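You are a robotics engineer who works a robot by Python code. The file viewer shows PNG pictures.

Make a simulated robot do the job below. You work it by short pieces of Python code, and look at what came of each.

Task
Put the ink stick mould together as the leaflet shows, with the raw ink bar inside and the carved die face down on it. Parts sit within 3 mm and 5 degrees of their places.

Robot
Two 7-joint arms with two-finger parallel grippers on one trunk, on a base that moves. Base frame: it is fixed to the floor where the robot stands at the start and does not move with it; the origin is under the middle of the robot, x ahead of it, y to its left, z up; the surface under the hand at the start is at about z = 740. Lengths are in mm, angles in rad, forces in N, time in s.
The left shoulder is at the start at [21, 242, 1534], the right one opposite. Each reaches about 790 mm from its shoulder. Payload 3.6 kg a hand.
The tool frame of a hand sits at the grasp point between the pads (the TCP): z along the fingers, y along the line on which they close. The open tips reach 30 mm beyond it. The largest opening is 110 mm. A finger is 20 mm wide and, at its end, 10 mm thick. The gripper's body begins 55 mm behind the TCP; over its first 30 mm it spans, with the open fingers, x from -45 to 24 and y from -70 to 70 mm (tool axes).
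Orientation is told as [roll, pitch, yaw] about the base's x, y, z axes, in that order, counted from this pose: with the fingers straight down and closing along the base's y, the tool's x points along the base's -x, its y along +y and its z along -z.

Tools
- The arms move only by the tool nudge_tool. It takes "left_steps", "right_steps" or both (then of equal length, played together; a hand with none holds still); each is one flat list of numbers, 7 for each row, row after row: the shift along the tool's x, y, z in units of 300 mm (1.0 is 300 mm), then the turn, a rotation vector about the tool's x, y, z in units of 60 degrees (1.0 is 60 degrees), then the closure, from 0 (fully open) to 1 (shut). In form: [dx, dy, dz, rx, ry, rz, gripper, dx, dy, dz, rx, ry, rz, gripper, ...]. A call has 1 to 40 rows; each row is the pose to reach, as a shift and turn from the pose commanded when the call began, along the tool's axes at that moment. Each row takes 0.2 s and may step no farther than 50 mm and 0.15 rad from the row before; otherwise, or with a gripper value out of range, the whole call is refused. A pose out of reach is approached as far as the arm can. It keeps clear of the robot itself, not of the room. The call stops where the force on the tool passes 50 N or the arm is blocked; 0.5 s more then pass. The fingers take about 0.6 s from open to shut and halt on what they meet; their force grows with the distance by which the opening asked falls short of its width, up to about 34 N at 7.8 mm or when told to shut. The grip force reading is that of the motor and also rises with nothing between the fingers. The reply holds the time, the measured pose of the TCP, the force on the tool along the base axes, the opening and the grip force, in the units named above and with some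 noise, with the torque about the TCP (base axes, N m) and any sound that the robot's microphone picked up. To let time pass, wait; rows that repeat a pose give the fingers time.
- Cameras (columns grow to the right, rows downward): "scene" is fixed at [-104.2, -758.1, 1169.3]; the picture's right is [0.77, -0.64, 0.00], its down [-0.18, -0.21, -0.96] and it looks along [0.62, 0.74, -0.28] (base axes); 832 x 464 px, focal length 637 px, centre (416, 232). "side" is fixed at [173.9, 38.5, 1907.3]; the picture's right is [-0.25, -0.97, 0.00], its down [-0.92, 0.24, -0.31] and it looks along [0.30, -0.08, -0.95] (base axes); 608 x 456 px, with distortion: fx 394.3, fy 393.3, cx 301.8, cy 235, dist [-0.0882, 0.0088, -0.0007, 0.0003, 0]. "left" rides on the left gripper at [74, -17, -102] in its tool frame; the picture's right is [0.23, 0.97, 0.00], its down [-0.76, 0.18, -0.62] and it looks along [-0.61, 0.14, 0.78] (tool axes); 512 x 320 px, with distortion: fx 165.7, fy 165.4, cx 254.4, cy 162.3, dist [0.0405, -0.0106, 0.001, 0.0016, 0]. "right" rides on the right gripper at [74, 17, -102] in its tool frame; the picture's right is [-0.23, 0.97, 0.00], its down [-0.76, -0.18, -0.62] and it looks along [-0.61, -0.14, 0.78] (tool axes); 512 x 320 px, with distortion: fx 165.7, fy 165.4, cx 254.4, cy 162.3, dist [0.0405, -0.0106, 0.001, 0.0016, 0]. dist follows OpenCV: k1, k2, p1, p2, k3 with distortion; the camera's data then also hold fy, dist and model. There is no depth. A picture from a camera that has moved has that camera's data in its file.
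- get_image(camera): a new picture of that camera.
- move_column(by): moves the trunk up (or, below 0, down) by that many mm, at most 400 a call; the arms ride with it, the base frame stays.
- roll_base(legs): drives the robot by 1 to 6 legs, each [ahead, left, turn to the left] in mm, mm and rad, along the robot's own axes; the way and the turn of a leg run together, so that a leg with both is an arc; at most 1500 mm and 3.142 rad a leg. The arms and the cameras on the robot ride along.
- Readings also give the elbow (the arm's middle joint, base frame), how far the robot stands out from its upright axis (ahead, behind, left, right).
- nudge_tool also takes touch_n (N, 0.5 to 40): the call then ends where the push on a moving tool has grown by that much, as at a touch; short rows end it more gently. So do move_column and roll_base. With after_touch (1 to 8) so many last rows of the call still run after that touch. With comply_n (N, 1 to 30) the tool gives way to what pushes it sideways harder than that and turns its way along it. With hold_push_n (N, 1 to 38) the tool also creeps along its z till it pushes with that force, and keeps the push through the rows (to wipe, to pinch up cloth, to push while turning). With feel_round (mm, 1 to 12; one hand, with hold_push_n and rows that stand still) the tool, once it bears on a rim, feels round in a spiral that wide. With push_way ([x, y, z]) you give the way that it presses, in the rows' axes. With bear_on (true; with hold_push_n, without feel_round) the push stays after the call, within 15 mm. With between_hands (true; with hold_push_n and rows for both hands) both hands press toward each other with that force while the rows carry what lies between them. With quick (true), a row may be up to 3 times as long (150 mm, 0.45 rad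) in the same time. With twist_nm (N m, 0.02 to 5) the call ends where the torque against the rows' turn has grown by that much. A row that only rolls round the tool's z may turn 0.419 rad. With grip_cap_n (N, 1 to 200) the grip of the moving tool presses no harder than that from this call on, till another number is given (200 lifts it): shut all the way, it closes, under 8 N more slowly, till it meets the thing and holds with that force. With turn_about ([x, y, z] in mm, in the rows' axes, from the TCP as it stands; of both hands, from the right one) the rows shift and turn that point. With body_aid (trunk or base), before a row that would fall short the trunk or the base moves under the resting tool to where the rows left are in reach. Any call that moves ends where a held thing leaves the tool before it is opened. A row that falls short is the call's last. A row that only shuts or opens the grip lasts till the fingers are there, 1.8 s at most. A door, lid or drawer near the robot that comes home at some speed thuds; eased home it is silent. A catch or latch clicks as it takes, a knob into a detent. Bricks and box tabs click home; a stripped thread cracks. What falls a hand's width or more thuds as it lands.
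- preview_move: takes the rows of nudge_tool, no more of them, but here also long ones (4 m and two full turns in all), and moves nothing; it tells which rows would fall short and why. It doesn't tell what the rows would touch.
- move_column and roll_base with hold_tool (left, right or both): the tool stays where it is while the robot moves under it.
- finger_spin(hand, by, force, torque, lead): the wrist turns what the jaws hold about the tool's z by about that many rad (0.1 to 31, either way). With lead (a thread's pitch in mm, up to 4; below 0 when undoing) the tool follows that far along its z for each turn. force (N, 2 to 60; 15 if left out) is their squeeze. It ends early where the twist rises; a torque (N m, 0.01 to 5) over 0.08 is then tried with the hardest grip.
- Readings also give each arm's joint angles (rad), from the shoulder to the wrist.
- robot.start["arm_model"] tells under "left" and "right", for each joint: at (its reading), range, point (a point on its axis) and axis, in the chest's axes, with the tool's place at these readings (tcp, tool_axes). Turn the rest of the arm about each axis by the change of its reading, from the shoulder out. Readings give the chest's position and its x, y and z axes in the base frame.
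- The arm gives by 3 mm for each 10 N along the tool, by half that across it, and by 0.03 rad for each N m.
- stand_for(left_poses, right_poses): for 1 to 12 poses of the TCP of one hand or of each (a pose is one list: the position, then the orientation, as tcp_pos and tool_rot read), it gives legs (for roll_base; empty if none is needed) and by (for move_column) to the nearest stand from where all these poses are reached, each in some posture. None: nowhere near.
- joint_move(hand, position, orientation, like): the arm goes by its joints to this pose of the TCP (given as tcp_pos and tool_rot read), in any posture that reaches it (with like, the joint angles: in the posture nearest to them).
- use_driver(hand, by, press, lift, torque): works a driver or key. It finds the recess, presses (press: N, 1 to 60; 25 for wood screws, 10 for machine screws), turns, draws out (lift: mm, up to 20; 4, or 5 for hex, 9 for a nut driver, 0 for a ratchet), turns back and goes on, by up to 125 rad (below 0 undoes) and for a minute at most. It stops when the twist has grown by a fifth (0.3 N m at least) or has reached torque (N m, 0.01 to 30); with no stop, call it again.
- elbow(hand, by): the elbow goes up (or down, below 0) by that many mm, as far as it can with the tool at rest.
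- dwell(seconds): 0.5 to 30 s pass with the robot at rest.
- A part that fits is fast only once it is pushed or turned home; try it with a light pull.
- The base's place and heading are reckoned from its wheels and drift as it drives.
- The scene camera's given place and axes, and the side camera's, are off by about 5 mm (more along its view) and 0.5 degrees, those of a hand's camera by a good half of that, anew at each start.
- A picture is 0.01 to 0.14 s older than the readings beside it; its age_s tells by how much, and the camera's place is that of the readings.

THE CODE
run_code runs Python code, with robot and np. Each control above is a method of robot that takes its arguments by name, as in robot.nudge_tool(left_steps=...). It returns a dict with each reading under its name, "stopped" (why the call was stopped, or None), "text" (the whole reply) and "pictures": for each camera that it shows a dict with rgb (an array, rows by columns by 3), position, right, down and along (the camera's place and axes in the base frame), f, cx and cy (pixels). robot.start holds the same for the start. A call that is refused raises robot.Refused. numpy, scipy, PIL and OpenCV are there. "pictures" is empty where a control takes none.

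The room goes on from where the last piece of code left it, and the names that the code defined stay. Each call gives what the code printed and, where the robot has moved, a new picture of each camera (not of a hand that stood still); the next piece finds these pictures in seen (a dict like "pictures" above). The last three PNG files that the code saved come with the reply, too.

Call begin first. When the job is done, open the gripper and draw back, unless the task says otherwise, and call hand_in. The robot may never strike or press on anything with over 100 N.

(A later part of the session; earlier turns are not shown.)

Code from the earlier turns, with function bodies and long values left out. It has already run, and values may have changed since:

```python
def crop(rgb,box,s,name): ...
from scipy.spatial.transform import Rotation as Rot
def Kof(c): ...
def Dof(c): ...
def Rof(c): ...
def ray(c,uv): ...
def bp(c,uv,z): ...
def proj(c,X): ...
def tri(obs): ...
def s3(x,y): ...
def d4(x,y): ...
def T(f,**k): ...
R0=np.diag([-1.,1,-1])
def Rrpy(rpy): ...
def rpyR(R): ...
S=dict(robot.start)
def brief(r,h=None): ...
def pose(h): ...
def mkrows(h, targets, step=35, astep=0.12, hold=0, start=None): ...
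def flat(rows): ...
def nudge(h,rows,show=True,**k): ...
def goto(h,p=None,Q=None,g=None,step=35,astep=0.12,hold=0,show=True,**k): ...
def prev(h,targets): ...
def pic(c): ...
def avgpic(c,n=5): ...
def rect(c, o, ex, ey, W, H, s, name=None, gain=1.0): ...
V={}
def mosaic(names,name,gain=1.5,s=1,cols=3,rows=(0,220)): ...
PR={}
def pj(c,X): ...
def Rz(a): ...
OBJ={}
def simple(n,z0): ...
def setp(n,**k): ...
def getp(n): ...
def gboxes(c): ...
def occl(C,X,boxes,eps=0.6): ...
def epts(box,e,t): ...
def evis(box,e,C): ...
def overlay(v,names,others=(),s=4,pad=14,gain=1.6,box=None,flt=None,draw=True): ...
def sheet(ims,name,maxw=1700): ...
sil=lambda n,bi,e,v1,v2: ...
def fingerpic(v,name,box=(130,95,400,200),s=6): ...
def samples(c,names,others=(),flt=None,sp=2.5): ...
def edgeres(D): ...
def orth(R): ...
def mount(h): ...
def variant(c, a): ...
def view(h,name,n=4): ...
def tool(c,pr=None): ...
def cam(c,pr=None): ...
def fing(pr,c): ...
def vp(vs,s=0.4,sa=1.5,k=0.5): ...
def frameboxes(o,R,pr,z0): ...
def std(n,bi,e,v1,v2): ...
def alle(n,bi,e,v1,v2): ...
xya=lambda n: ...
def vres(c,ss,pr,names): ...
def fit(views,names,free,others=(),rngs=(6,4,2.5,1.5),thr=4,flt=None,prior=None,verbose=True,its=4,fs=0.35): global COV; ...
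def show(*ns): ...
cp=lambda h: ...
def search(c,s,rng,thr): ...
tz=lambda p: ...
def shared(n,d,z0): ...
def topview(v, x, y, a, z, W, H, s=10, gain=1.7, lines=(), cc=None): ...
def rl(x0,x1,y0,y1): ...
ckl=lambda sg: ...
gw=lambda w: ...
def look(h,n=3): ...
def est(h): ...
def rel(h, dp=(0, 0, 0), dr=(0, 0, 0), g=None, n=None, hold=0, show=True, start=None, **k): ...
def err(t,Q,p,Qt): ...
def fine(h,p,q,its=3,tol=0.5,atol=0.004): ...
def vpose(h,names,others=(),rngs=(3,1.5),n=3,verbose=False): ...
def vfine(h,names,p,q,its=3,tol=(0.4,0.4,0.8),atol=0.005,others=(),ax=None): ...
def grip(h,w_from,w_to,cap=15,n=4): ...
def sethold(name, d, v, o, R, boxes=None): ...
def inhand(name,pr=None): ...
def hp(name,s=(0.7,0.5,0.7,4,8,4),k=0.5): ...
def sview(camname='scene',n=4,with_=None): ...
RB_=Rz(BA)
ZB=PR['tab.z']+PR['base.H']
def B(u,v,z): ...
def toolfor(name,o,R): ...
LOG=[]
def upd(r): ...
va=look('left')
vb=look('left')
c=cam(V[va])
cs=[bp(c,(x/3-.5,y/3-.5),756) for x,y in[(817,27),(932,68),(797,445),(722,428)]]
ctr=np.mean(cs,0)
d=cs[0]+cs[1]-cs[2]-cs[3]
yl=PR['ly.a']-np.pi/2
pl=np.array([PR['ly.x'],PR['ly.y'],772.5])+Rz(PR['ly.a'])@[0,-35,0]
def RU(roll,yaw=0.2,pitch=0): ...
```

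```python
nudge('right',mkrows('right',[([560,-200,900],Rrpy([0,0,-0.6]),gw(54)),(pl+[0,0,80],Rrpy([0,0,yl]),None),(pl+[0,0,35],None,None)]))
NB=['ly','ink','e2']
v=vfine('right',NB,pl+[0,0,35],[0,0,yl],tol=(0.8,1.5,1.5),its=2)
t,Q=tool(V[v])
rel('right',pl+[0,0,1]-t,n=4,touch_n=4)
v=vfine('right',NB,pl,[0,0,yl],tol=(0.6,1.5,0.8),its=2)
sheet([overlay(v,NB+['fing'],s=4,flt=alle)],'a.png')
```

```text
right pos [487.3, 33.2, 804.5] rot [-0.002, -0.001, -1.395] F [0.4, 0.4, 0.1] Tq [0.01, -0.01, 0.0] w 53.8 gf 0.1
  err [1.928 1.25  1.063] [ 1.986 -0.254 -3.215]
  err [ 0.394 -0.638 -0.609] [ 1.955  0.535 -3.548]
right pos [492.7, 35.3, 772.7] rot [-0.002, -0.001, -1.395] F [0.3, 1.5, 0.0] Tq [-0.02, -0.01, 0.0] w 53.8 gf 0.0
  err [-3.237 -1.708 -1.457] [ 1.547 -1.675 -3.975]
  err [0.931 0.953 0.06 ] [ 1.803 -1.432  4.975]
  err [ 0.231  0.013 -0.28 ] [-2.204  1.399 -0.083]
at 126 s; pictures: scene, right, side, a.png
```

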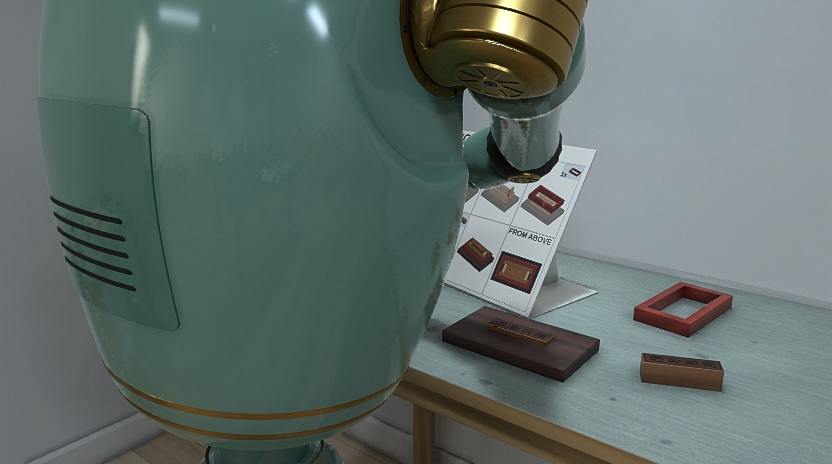

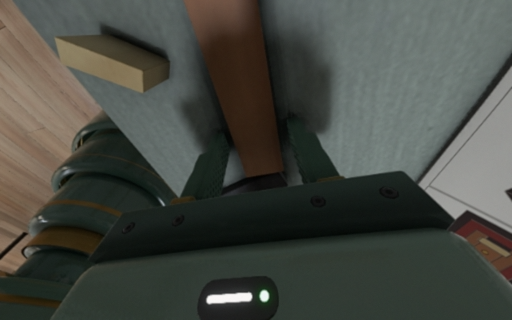

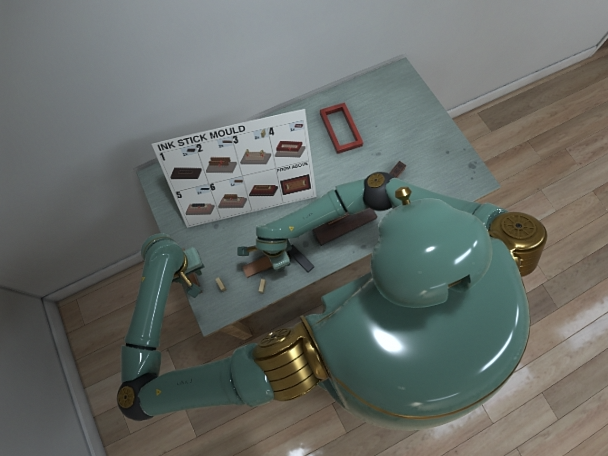

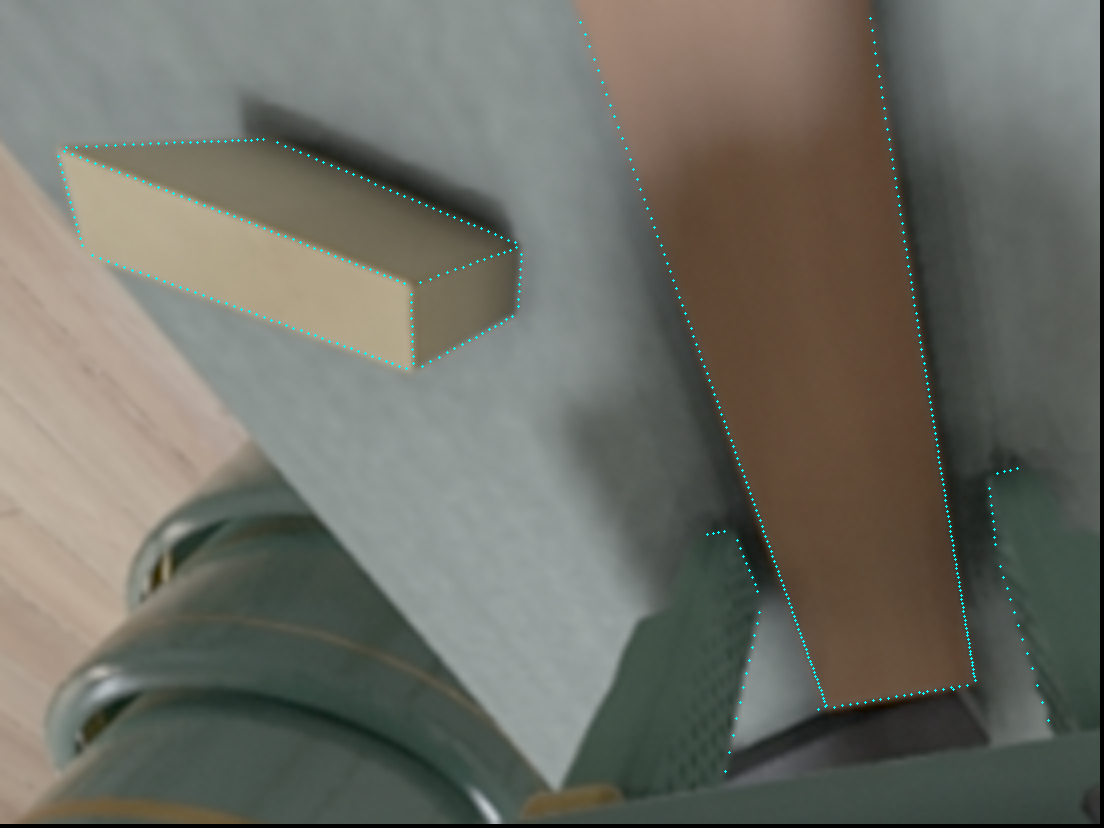

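```python
Rl=Rz(PR['ly.a'])@np.array([[0,0,-1.],[0,1,0],[1,0,0]]).T
sethold('hA2','ck',v,[PR['ly.x'],PR['ly.y'],PR['tab.z']+7.95],Rl)
grip('right',50,38,cap=200)
r=rel('right',(-1,5,12),n=3)
if not r['stopped']: r=rel('right',(0,0,50),n=4)
v=look('right');fit([v],['hA2'],[],rngs=(3,1.5),thr=4,flt=std,prior=hp('hA2'));show('hA2');print(inhand('hA2'))
sheet([overlay(v,['hA2','fing'],s=3,flt=alle)],'a.png')
HC=np.array([530,45,822.])
QR=RU(0.785)
pR=HC-QR@inhand('hA2')[0];print(pR)
prev('right',[(pR,RU(0)),(pR,QR)])
```

```text
right pos [489.7, 32.2, 771.7] rot [0.001, 0.001, -1.396] F [-0.4, 0.0, -0.1] Tq [0.04, 0.01, 0.04] w 35.1 gf 33.9
right pos [489.4, 36.8, 785.2] rot [-0.001, 0.0, -1.398] F [0.5, 0.2, -0.7] Tq [0.0, 0.02, -0.02] w 35.1 gf 34.0
right pos [488.1, 37.5, 832.2] rot [0.001, 0.0, -1.398] F [-0.2, -0.1, -1.2] Tq [-0.02, 0.0, -0.01] w 35.1 gf 33.6
resid {'v30': (124, 0.09)}
hA2 {'x': (0.3837, 0.448), 'y': (0.0161, 0.091), 'z': (-0.3402, 0.347), 'rx': (0.2557, 3.809), 'ry': (1.9518, 5.742), 'rz': (2.6246, 2.456)}
(array([35.308,  0.205, 24.48 ]), array([[ 0.   ,  1.   , -0.003],
       [-0.002,  0.003,  1.   ],
       [ 1.   , -0.   ,  0.002]]))
[568.071  34.914 839.171]
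9 rows: every row is in reach
at 130 s; pictures: scene, right, side, a.png
```

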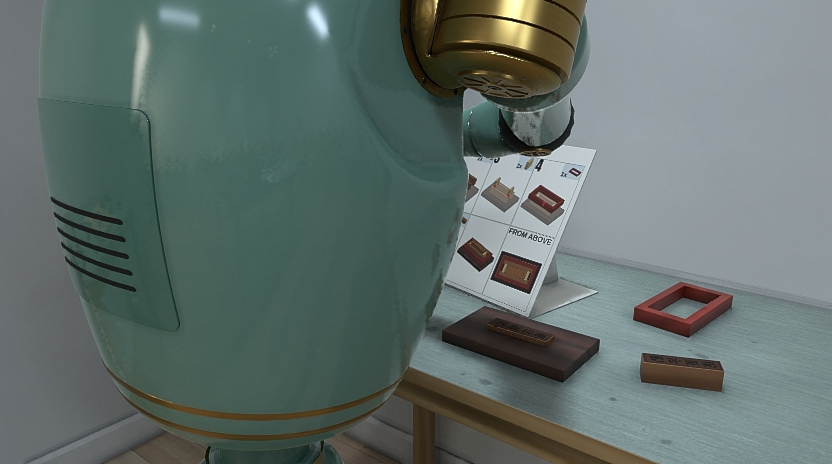

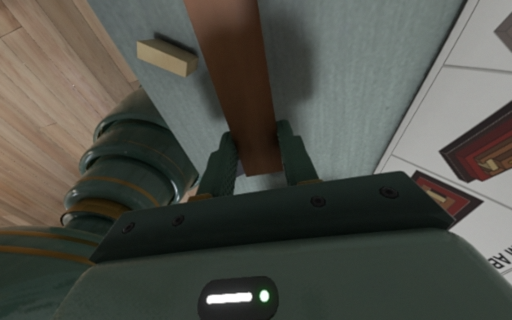

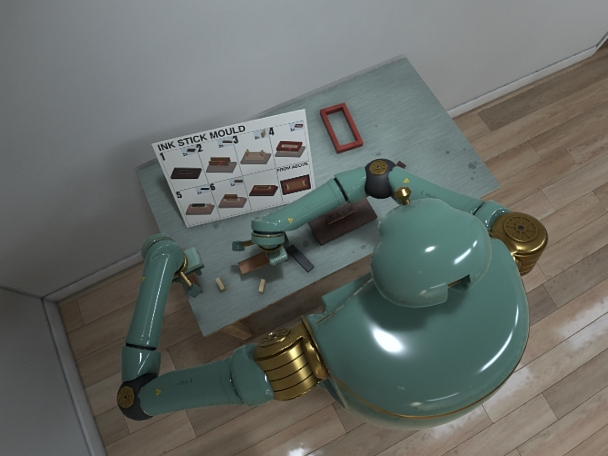

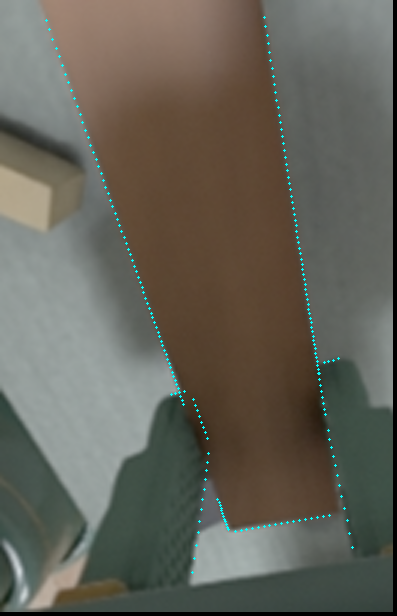

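```python
r=nudge('right',mkrows('right',[(pR,RU(0),None),(pR,QR,None)],step=20,astep=0.09))
vr=look('right')
o_,R_=inhand('hA2');t,Q=tool(V[vr]);oc=t+Q@o_;Rc=Q@R_
print(oc,Rc)
INH=np.array([[0,1.,0],[1,0,0],[0,0,-1]])   # part axes in the tool: x->y, y->x, z->-z
QL=Rc@INH.T;print(rpyR(QL),QL)
pL=oc-QL@[0,0,22]
prev('left',[(pL-QL[:,2]*60,QL),(pL,QL)])
```

```text
right pos [569.5, 35.6, 842.6] rot [0.787, -0.008, 0.199] F [0.0, -0.7, -0.8] Tq [-0.01, -0.04, 0.0] w 35.1 gf 34.1
[531.425  45.303 825.003] [[-0.134 -0.981 -0.143]
 [ 0.693 -0.196  0.694]
 [-0.709 -0.006  0.706]]
[-0.788 -0.006  0.197] [[-0.981 -0.134  0.143]
 [-0.196  0.693 -0.694]
 [-0.006 -0.709 -0.706]]
4 rows: every row is in reach
at 137 s; pictures: scene, right, side
```

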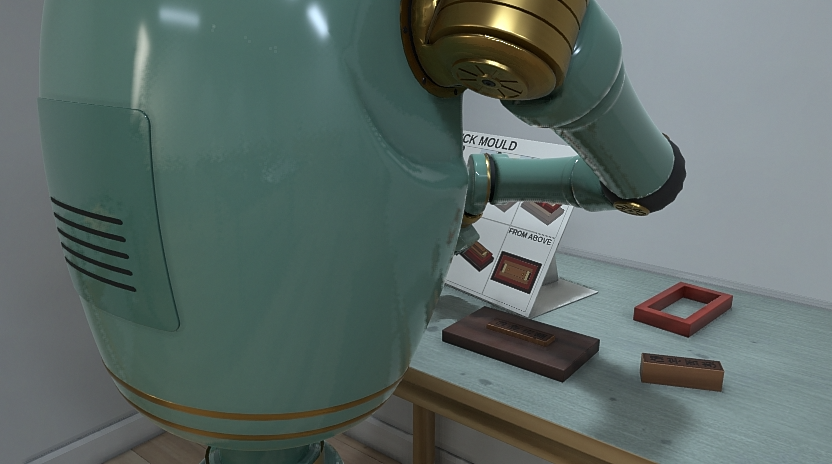

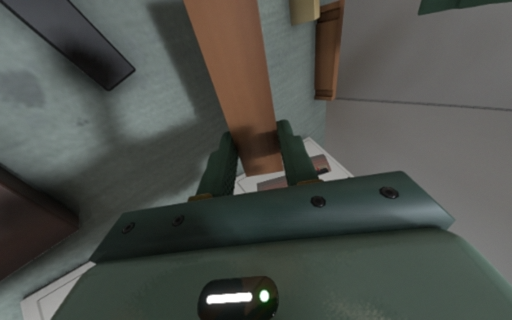

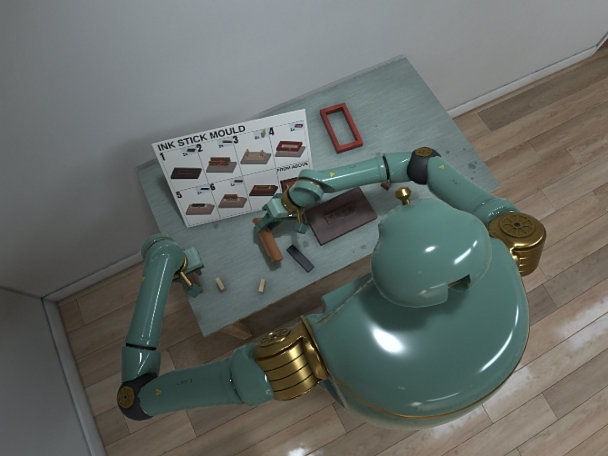

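```python
goto('left',pL-QL[:,2]*50,QL,gw(36),step=25)
def rel_to_held(h,other,name,rngs=(4,2,1.5)):
    vo=look(other);v=look(h);V[v]['with']=vo
    fit([v],[name],[],rngs=rngs,thr=5,flt=std,prior=vp([v],1.2,3),verbose=True)
    o_,R_=inhand(name);t,Q=tool(V[vo]);oc=t+Q@o_;Rc=Q@R_;t,Q=tool(V[v])
    print(' part in',h,'tool:',Q.T@(oc-t));return v,vo,oc,Rc,t,Q
v,vo,oc,Rc,t,Q=rel_to_held('left','right','hA2');show(v)
print(Q.T@Rc)
sheet([overlay(v,['hA2','fing'],s=4,flt=alle)],'a.png')
```

```text
left pos [521.6, 98.0, 874.3] rot [-0.787, -0.005, 0.197] F [0.0, 0.7, 0.2] Tq [-0.01, -0.01, 0.0] w 36.0 gf 0.0
resid {'v33': (112, 0.45)}
 part in left tool: [ 2.43 -2.54 71.76]
v33 {'p0': (-0.2498, 0.225), 'p1': (0.906, 0.695), 'p2': (-0.5288, 0.85), 'p3': (-0.0782, 2.798), 'p4': (1.1432, 2.625), 'p5': (1.3131, 2.538)}
[[-0.003  1.     0.   ]
 [ 1.     0.003  0.002]
 [ 0.002  0.    -1.   ]]
at 140 s; pictures: scene, left, side, a.png
```

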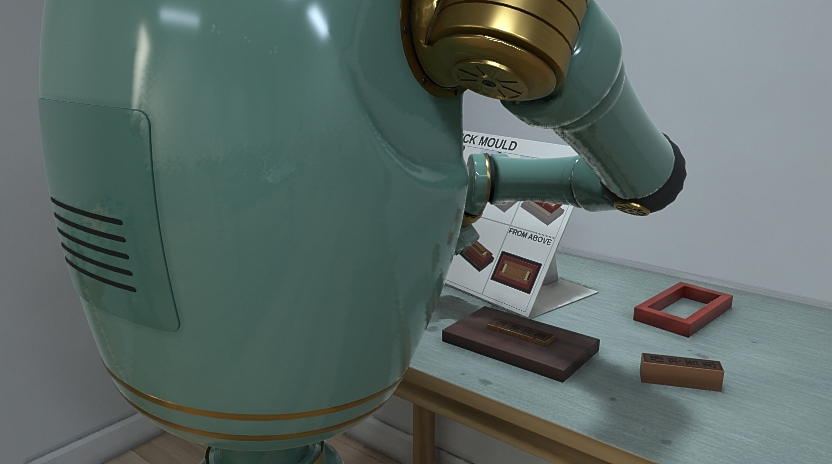

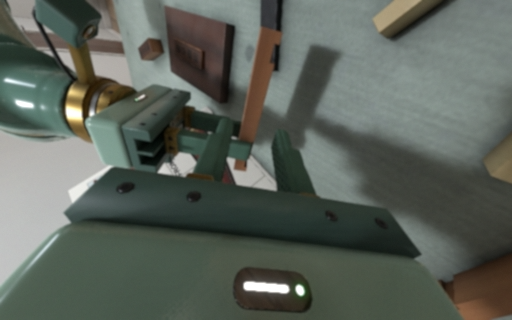

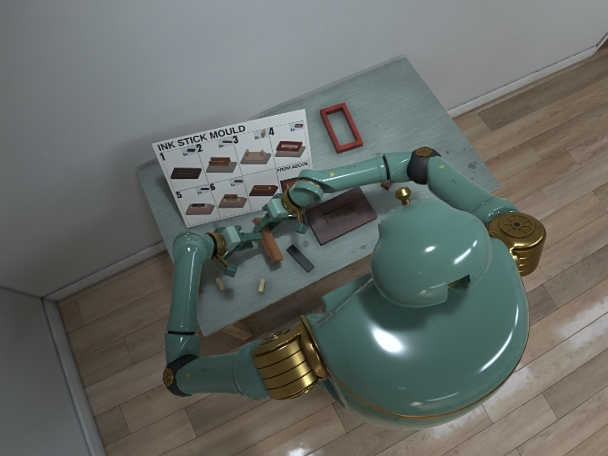

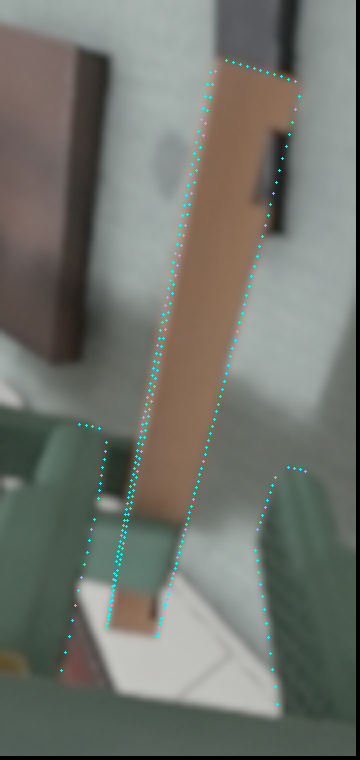

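```python
rel('left',oc-Q@[0,0,22]-t,n=5,touch_n=5)
for i in range(3):
    v,vo,oc,Rc,t,Q=rel_to_held('left','right','hA2',rngs=(3,2,1.5))
    e=Q.T@(oc-t)-[0,0,22]
    if abs(e[1])<0.6 and np.abs(e).max()<1.5: break
    if i<2: rel('left',Q@e,show=False)
sheet([overlay(v,['hA2','fing'],s=4,flt=alle),overlay(vo,['hA2'],s=3,flt=alle,box=(130,0,400,200))],'a.png')
```

```text
left pos [527.9, 56.9, 838.3] rot [-0.787, -0.004, 0.197] F [0.1, 0.3, 0.4] Tq [-0.02, -0.02, -0.01] w 36.0 gf 0.1
resid {'v35': (100, 0.09)}
 part in left tool: [ 0.377  0.861 18.193]
resid {'v37': (104, 0.11)}
 part in left tool: [ 1.002  0.114 22.613]
at 145 s; pictures: scene, left, side, a.png
```

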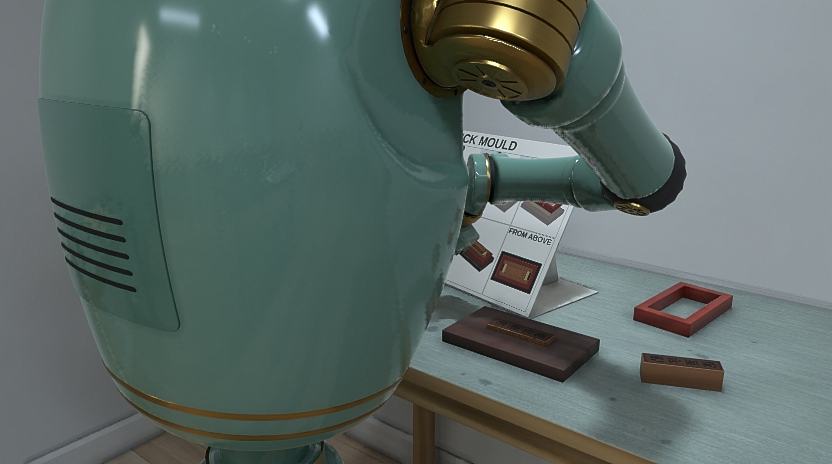

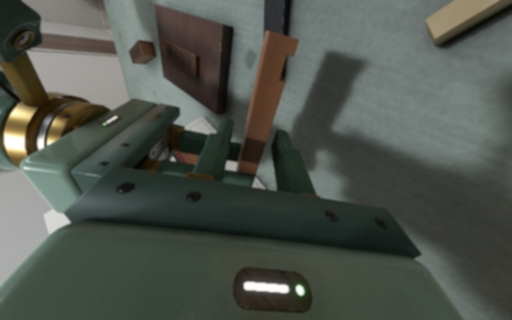

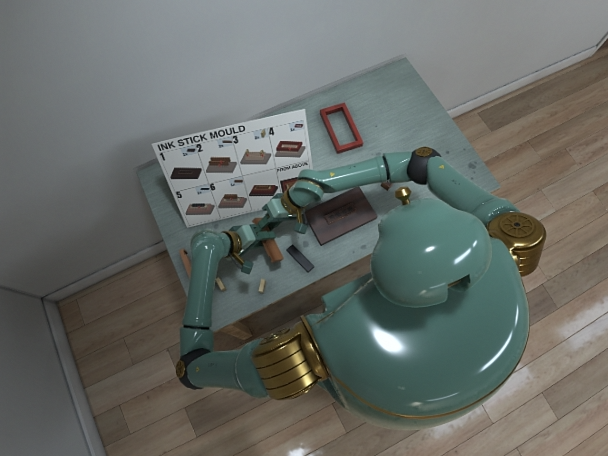

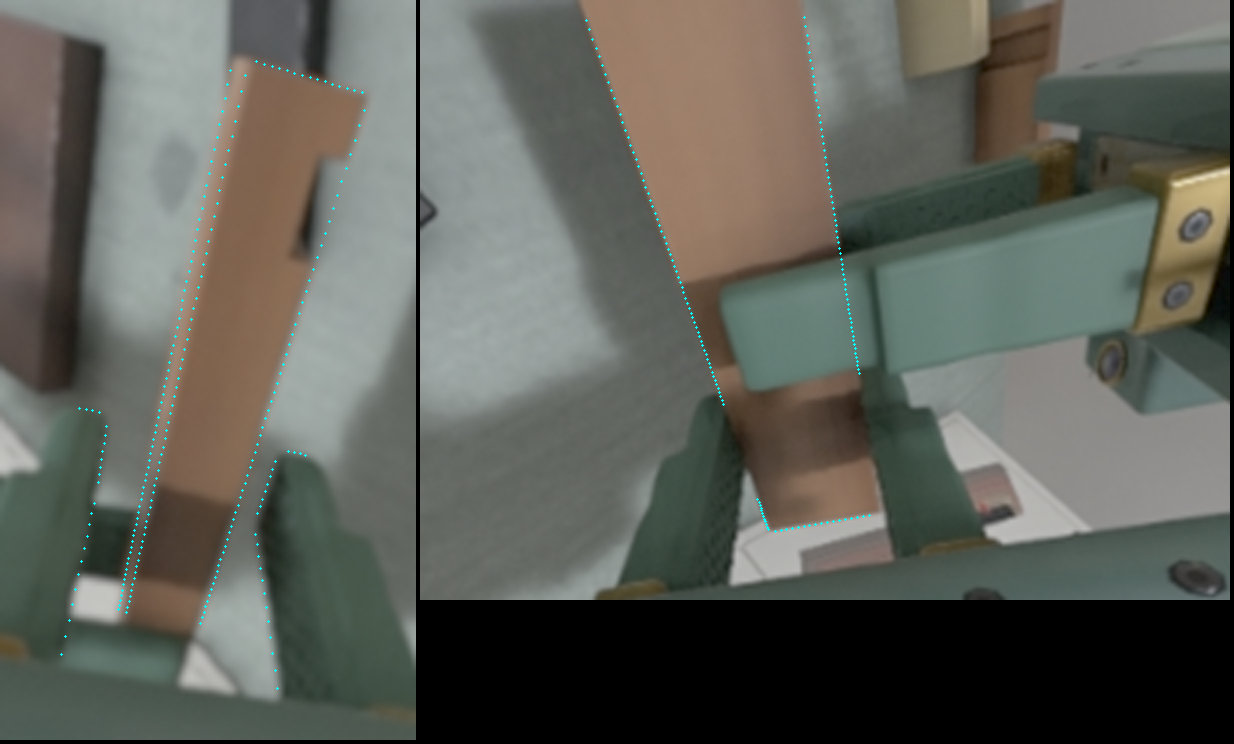

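```python
sethold('hA','ck',v,oc,Rc)
r=grip('left',32,18,cap=200); brief(r,'right')
assert 12<r['left_gripper_width']<17 and r['left_gripper_force']>25
r=nudge('right',[[0,0,0,0,0,0,gw(52)]]*3); brief(r,'left')
p,Q=pose('right');r=rel('right',-Q[:,2]*60,n=4)
v=look('left');fit([v],['hA'],[],rngs=(3,1.5),thr=4,flt=std,prior=hp('hA'));show('hA');print(inhand('hA'))
nudge('right',mkrows('right',[([600,-200,930],RU(0.4),None),([640,-480,910],RU(0),0.0)]))
sheet([overlay(v,['hA','fing'],s=4,flt=alle)],'a.png')
```

```text
left pos [527.0, 61.4, 840.7] rot [-0.787, -0.004, 0.197] F [-2.0, 0.3, 0.1] Tq [0.0, -0.05, -0.01] w 15.0 gf 34.4
right pos [567.9, 36.3, 842.7] rot [0.786, -0.008, 0.197] F [1.4, -0.3, -0.2] Tq [-0.06, -0.03, -0.04] w 35.1 gf 34.1
right pos [567.8, 36.2, 842.8] rot [0.786, -0.008, 0.197] F [0.3, -0.3, 0.4] Tq [0.01, -0.03, -0.01] w 51.9 gf 0.0
left pos [527.2, 61.3, 840.5] rot [-0.787, -0.004, 0.197] F [0.3, -0.4, -0.6] Tq [0.03, 0.01, 0.01] w 15.0 gf 33.9
right pos [574.5, -5.6, 885.5] rot [0.786, -0.008, 0.197] F [-0.2, 0.2, 1.0] Tq [0.0, 0.01, -0.01] w 51.9 gf 0.0
resid {'v38': (64, 0.13)}
hA {'x': (-0.5657, 0.092), 'y': (-0.3451, 0.169), 'z': (0.0654, 0.607), 'rx': (0.171, 3.28), 'ry': (-2.6104, 4.872), 'rz': (-1.73, 2.979)}
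(array([ 0.436, -0.231, 22.679]), array([[-0.001,  1.   ,  0.002],
       [ 1.   ,  0.001,  0.002],
       [ 0.002,  0.002, -1.   ]]))
right pos [640.5, -482.3, 909.6] rot [0.005, 0.006, 0.207] F [-1.2, 0.1, -0.8] Tq [-0.03, 0.01, -0.01] w 110.1 gf 0.0
at 153 s; pictures: scene, right, left, side, a.png
```

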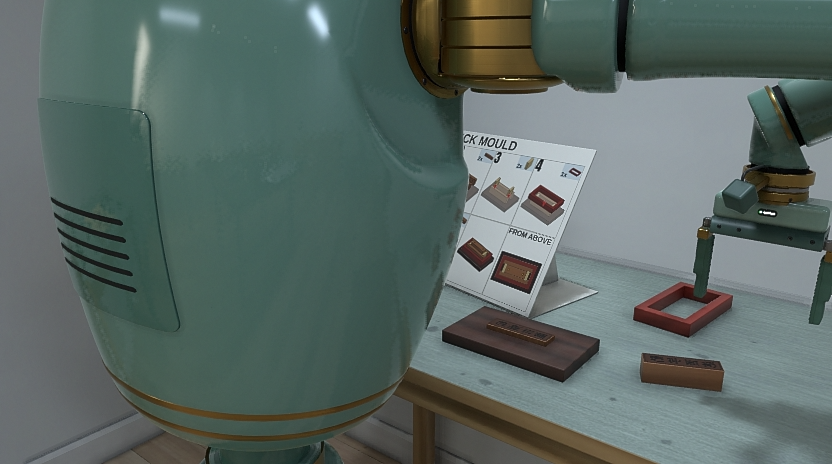

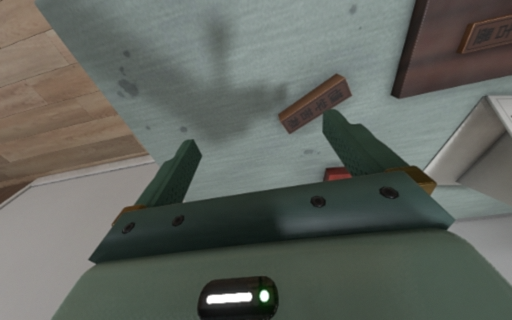

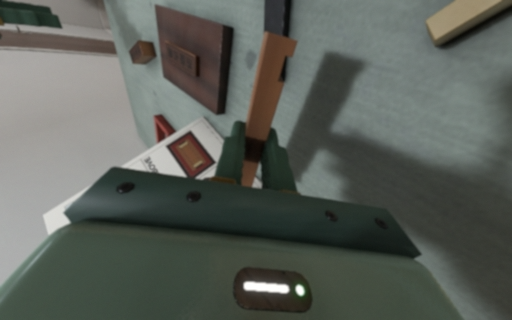

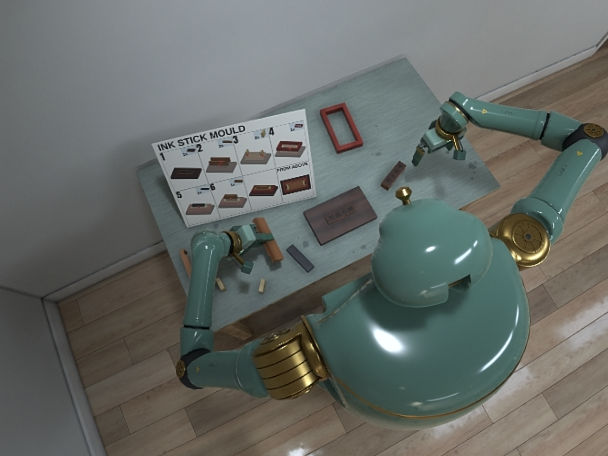

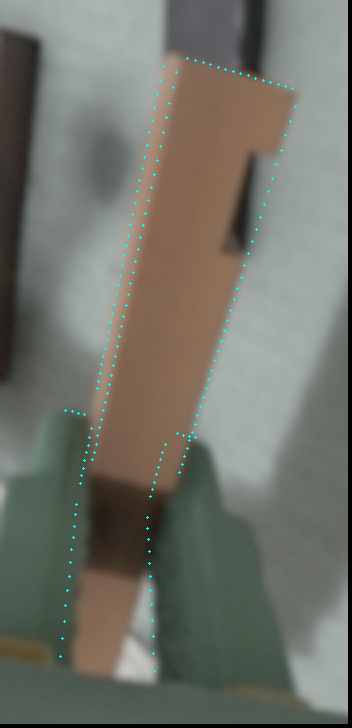

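```python
tp,tQ=toolfor('hA',B(-25.5,0,17.9+14),RB_)
r=nudge('left',mkrows('left',[([525,45,835],RU(0),None),([520,10,830],tQ,None)],step=20,astep=0.1))
assert not r['stopped']
r=nudge('left',mkrows('left',[([tp[0],tp[1],828],tQ,None),(tp,tQ,None)],step=18))
assert not r['stopped']
def partpose(name,v):
    o_,R_=inhand(name);t,Q=tool(V[v]);return t+Q@o_,Q@R_
def inB(o): return Rz(PR['base.a']).T@(o-B(0,0,0))
def meas(h,name,refs=('base',),others=(),scene=True,fithand=True,s_=(0.7,0.5,0.7,4,8,4)):
    v=look(h);vs=[v]
    if scene: vs.append(sview(with_=v,n=3))
    pri=vp([v],0.8,2)
    if fithand: pri.update(hp(name,s_))
    fit(vs,list(refs)+[name],[],others=others,rngs=(2.5,1.5),thr=4,flt=std,prior=pri,verbose=False,its=3)
    o,R=partpose(name,v)
    return vs,o,R
def rep(o,R,Rt): print('  at',inB(o),'tilt/yaw mrad',Rz(PR['base.a']).T@Rot.from_matrix(R@Rt.T).as_rotvec()*1000)
vs,o,R=meas('left','hA');rep(o,R,RB_);show('hA')
sheet([overlay(vs[0],['hA','base','plate'],s=4,flt=alle),overlay(vs[1],['hA','base','plate'],s=5,flt=alle)],'b.png')
```

```text
left pos [519.1, 10.1, 830.3] rot [0.001, 0.006, -1.357] F [0.2, -0.9, -0.3] Tq [-0.02, -0.01, 0.02] w 15.0 gf 33.6
left pos [549.8, -197.1, 814.5] rot [0.004, -0.002, -1.365] F [-0.1, 0.3, 0.3] Tq [-0.01, 0.01, -0.01] w 15.0 gf 33.9
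  at [-26.077  -0.813  32.932] tilt/yaw mrad [-1.992 -1.888 -5.149]
hA {'x': (-0.4654, 0.083), 'y': (-0.3192, 0.131), 'z': (0.8455, 0.189), 'rx': (0.1788, 2.967), 'ry': (-1.432, 3.68), 'rz': (-0.1015, 2.623)}
at 162 s; pictures: scene, left, side, b.png
```

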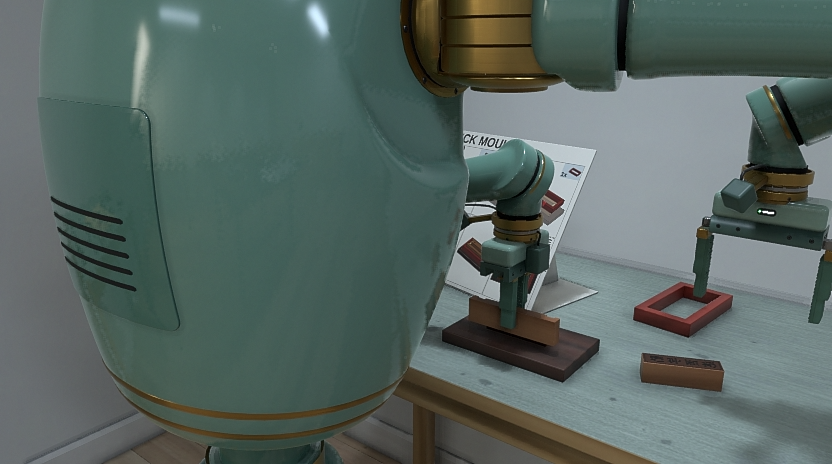

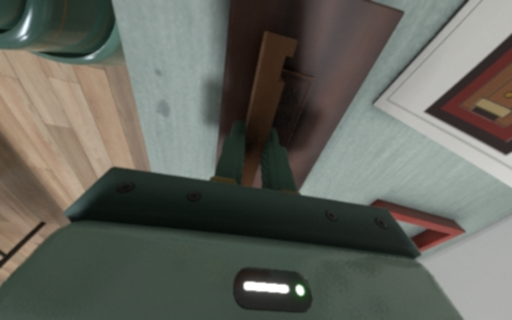

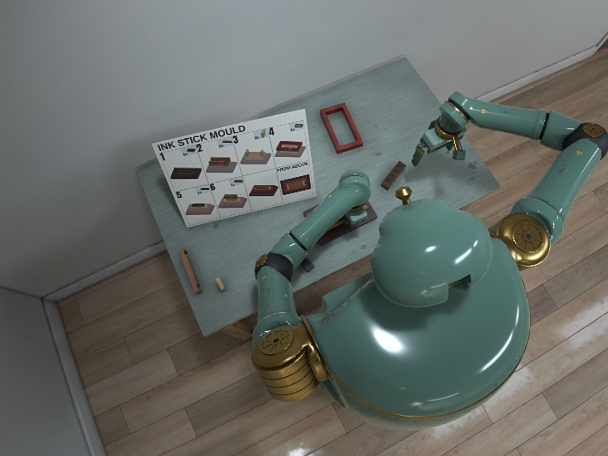

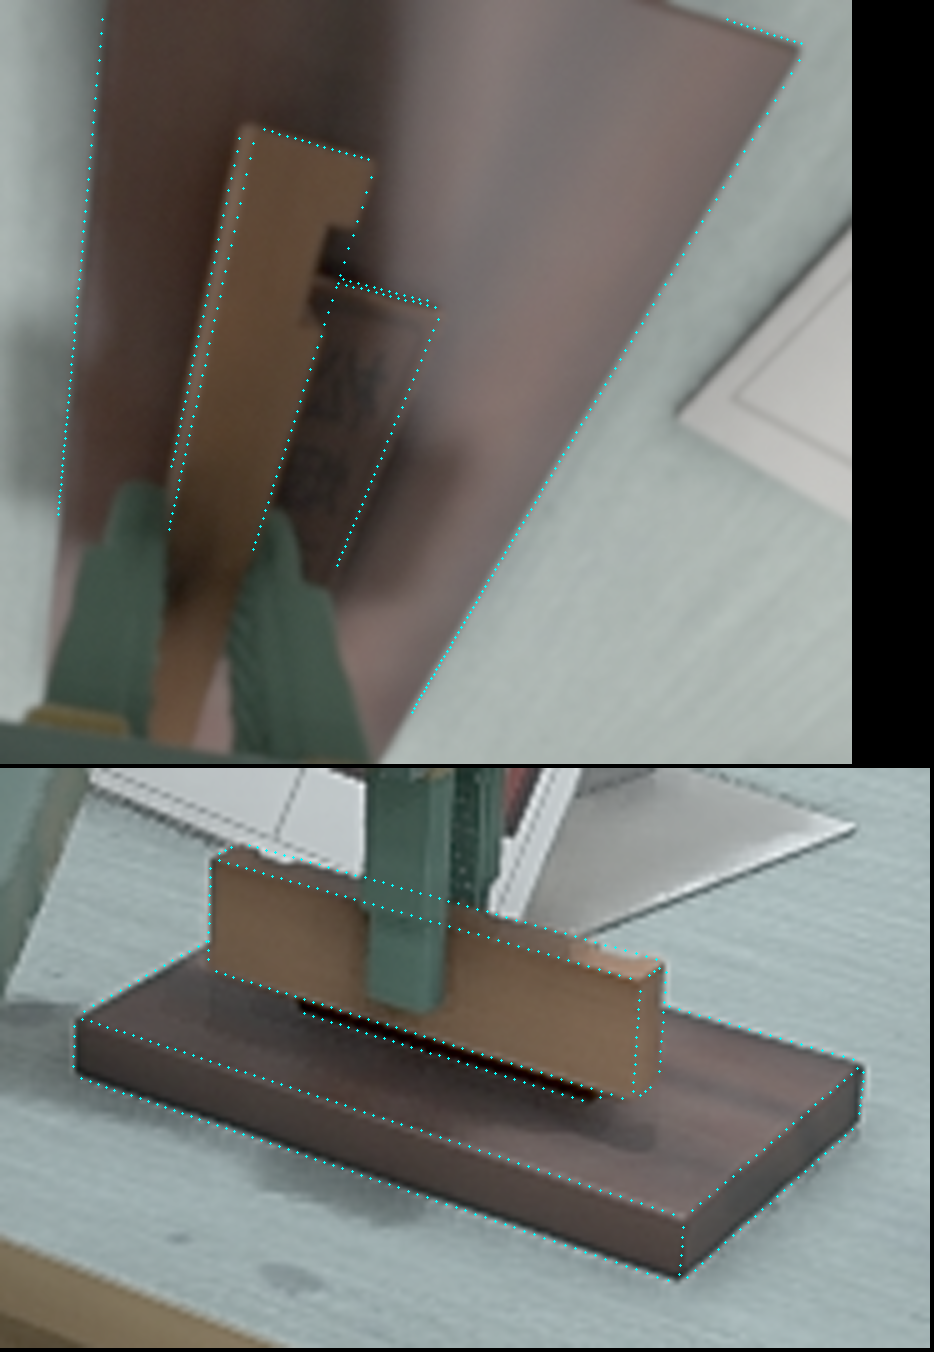

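```python
def servo(h,name,tgt,Rt,tol=(0.3,0.3,0.7),atol=0.003,its=5,gain=0.9,**k):
    for i in range(its+1):
        vs,o,R=meas(h,name,**k);rep(o,R,Rt)
        e=np.array(tgt)-inB(o);dr=Rot.from_matrix(Rt@R.T).as_rotvec()
        if i==its or ((np.abs(e)<tol).all() and np.abs(dr).max()<atol): break
        t,Q=tool(V[vs[0]])
        dr=dr*(np.abs(dr)>0.0015)*gain
        dp=Rz(PR['base.a'])@e*gain+np.cross(dr,t-o)
        r=rel(h,dp,dr,show=False,touch_n=3)
    return vs,o,R
vs,o,R=servo('left','hA',(-25.2,0,17.9+3.5),RB_,its=1,gain=1)
vs,o,R=servo('left','hA',(-23.5,0,17.9+1.3),RB_,its=5)
sheet([overlay(vs[0],['hA','base','plate'],s=4,flt=alle),overlay(vs[1],['hA','base','plate'],s=5,flt=alle)],'b.png')
```

```text
at [-26.003  -0.743  32.987] tilt/yaw mrad [-1.939 -2.101 -4.831]
  at [-24.706  -0.111  20.699] tilt/yaw mrad [-4.264 -4.134 -5.633]
  at [-24.663  -0.149  20.75 ] tilt/yaw mrad [-3.912 -4.327 -5.614]
  at [-23.291   0.349  19.59 ] tilt/yaw mrad [4.199 2.072 3.22 ]
  at [-23.902  -0.346  18.883] tilt/yaw mrad [-2.676 -3.361  2.937]
  at [-23.817  -0.327  18.895] tilt/yaw mrad [-2.578 -3.503  2.951]
  at [-22.504   0.756  19.71 ] tilt/yaw mrad [-0.898  7.2   -3.05 ]
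  at [-23.001  -0.062  19.039] tilt/yaw mrad [ 0.223  7.095 -3.451]
at 169 s; pictures: scene, left, side, b.png
```

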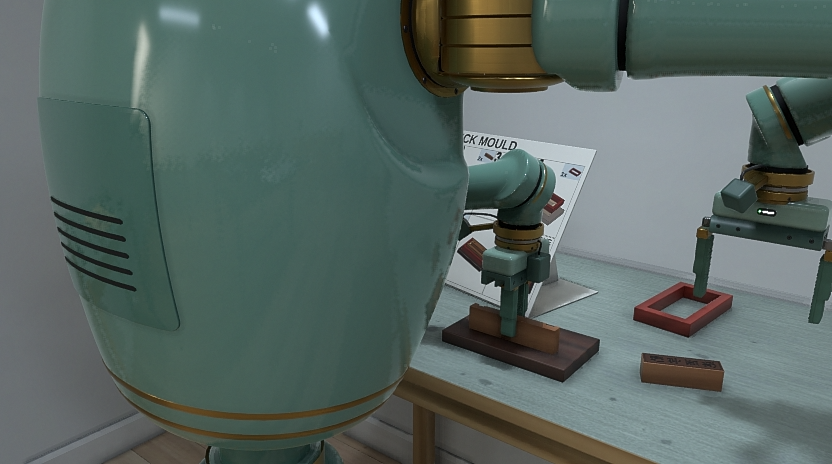

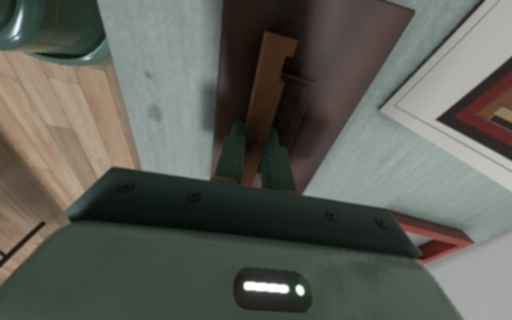

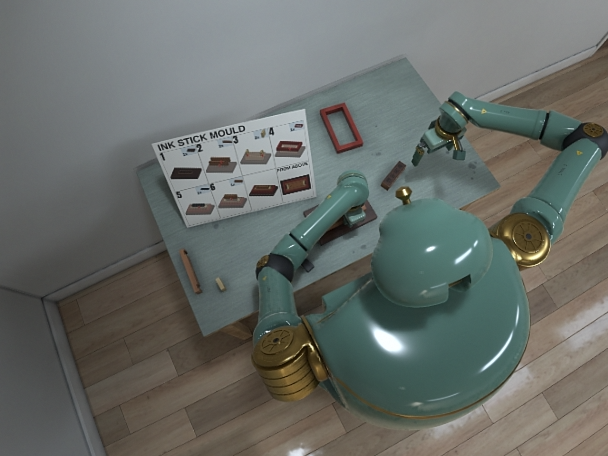

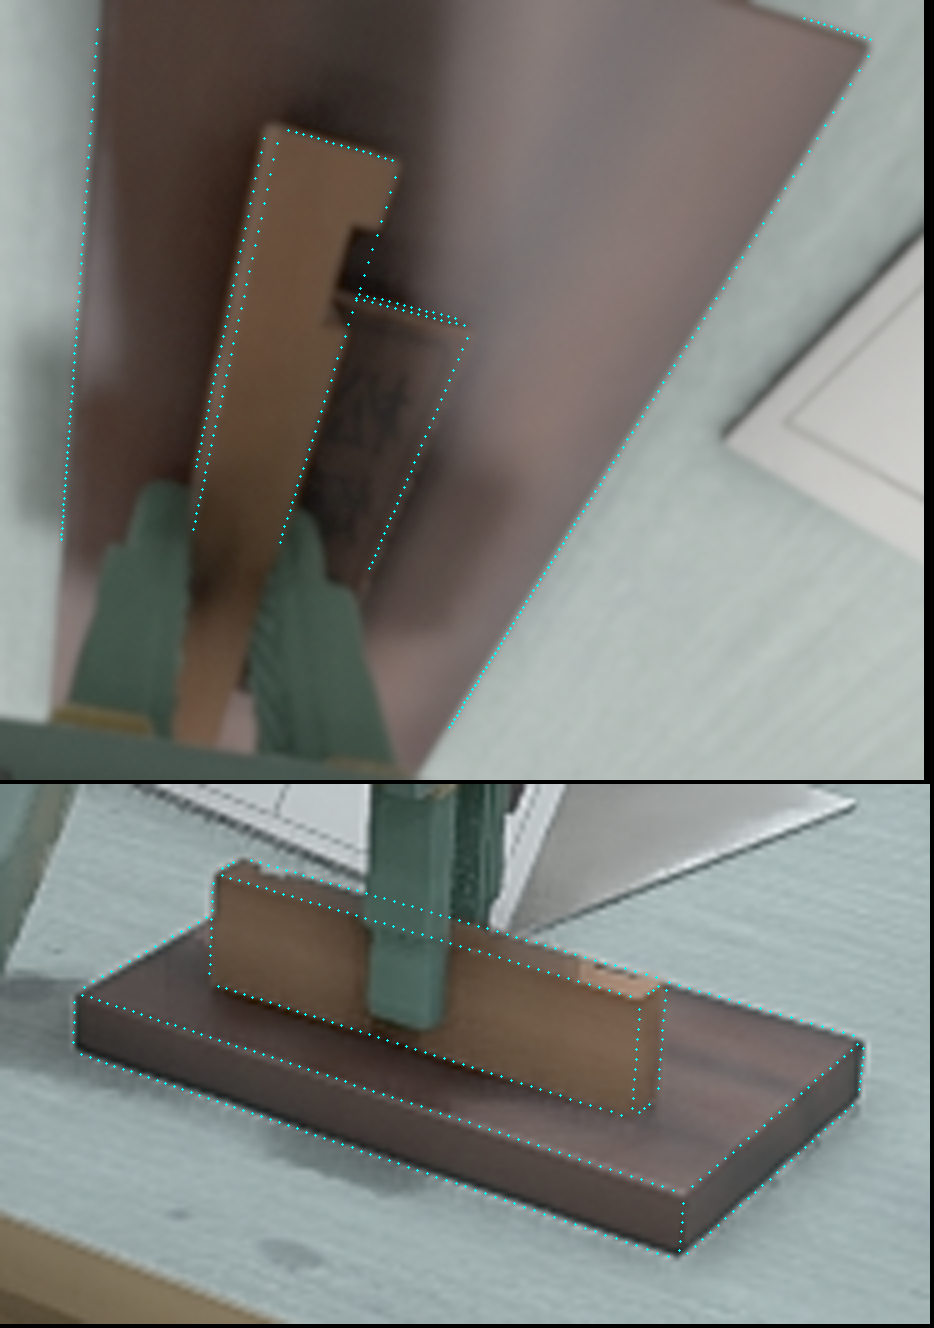

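```python
r=rel('left',RB_@[-0.3,0,-3],n=6,touch_n=2)
print(r['text'][:400])
vs,o,R=meas('left','hA');rep(o,R,RB_);print(S['left_mean force'])
```

```text
left pos [550.1, -196.3, 801.9] rot [-0.007, 0.001, -1.363] F [-0.5, -0.1, 2.4] Tq [0.04, -0.01, 0.0] w 15.0 gf 33.7
STOPPED stopped in row 6 (left hand): the force on the tool changed by as much as was asked; the commanded pose now lies on the row's line, as far along as the tool got
time: 171.1
left_tcp_pos: [550.1, -196.3, 801.9]
left_tool_rot: [-0.007, 0.001, -1.363]
left_contact_force: [-0.5, -0.1, 2.4]
left_torque: [0.04, -0.01, 0.0]
left_gripper_width: 15.0
left_gripper_force: 33.7
left_joint angles: [0.852, -0.093, -1.22, 1.426, 1.412, -2.183, 0.468]
left_elbow: [397.1, 46.1, 965.3]
right_tcp_pos: [641.2, -481.0, 909.3]
right_tool_rot: [0.004, 0.006, 0.205]
right_contac
  at [-23.868   0.193  18.554] tilt/yaw mrad [-2.36   6.81  -4.296]
[-0.43, -0.13, 1.7]
at 172 s; pictures: scene, side
```

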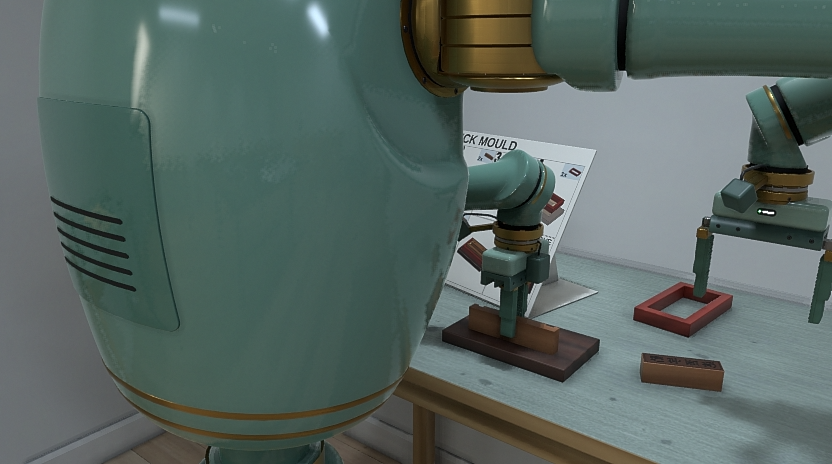

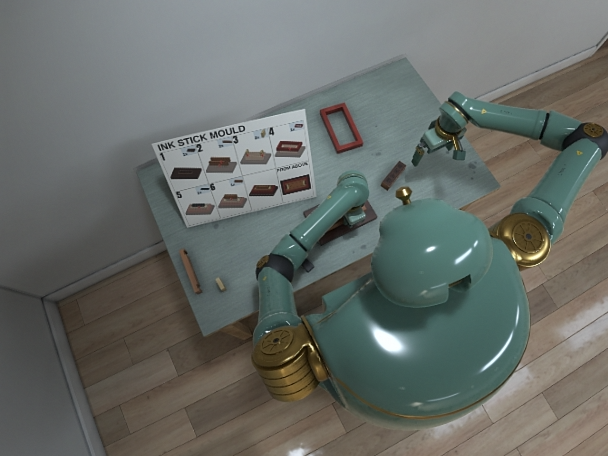

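```python
def release(h,w,up=45,n=3):
    r=nudge(h,[[0,0,0,0,0,0,gw(w)]]*3)
    return rel(h,(0,0,up),n=n,touch_n=4)
release('left',25)
PR['zb']=ZB+0.4
def onbase(n,d):
    def f(pr,c=None):
        Rb=Rz(pr['base.a']);o=np.array([pr['base.x'],pr['base.y'],pr['zb']])+Rb@[pr[n+'.u'],pr[n+'.v'],pr[n+'.z']]
        return [(o,Rb@Rz(pr[n+'.a']),np.array([-pr[d+'.W']/2,-pr[d+'.L']/2,0]),np.array([pr[d+'.W']/2,pr[d+'.L']/2,pr[d+'.H']]))]
    OBJ[n]=f
uva=lambda n:[n+'.u',n+'.v',n+'.a']
setp('pA',u=-23.9,v=0.2,a=-0.004,z=0);onbase('pA','ck')
v1=look('left');s1=sview()
rel('left',RB_@[25,-25,10]);v2=look('left')
fit([v1,v2,s1],['base','pA'],uva('pA')+xya('base'),rngs=(2.5,1.5),thr=4,flt=std,prior=vp([v1,v2]));show('pA','base')
sheet([overlay(v2,['pA','base','plate'],s=4,flt=alle),overlay(s1,['pA','base','plate'],s=5,flt=alle)],'b.png')
```

```text
left pos [550.3, -196.5, 801.4] rot [-0.001, 0.007, -1.362] F [0.0, -0.4, 0.1] Tq [-0.02, -0.03, 0.0] w 24.7 gf 0.1
left pos [551.9, -198.5, 848.0] rot [0.0, 0.007, -1.362] F [-0.5, -0.3, -0.3] Tq [-0.02, 0.01, -0.02] w 24.7 gf 0.1
left pos [581.4, -215.1, 857.3] rot [-0.003, 0.008, -1.362] F [-0.1, 0.5, 0.5] Tq [0.0, 0.0, 0.0] w 24.7 gf 0.1
resid {'v59': (203, 0.07), 'v61': (220, 0.13), 's60': (223, 0.29)}
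pA {'u': (-23.82, 0.128), 'v': (0.0418, 0.182), 'a': (-0.0056, 0.003), 'z': (0.0,)}
base {'x': (573.87, 0.203), 'y': (-191.19, 0.173), 'a': (0.2117, 0.002), 'W': (119.25,), 'L': (198.92,), 'H': (19.67,)}
at 177 s; pictures: scene, left, side, b.png
```

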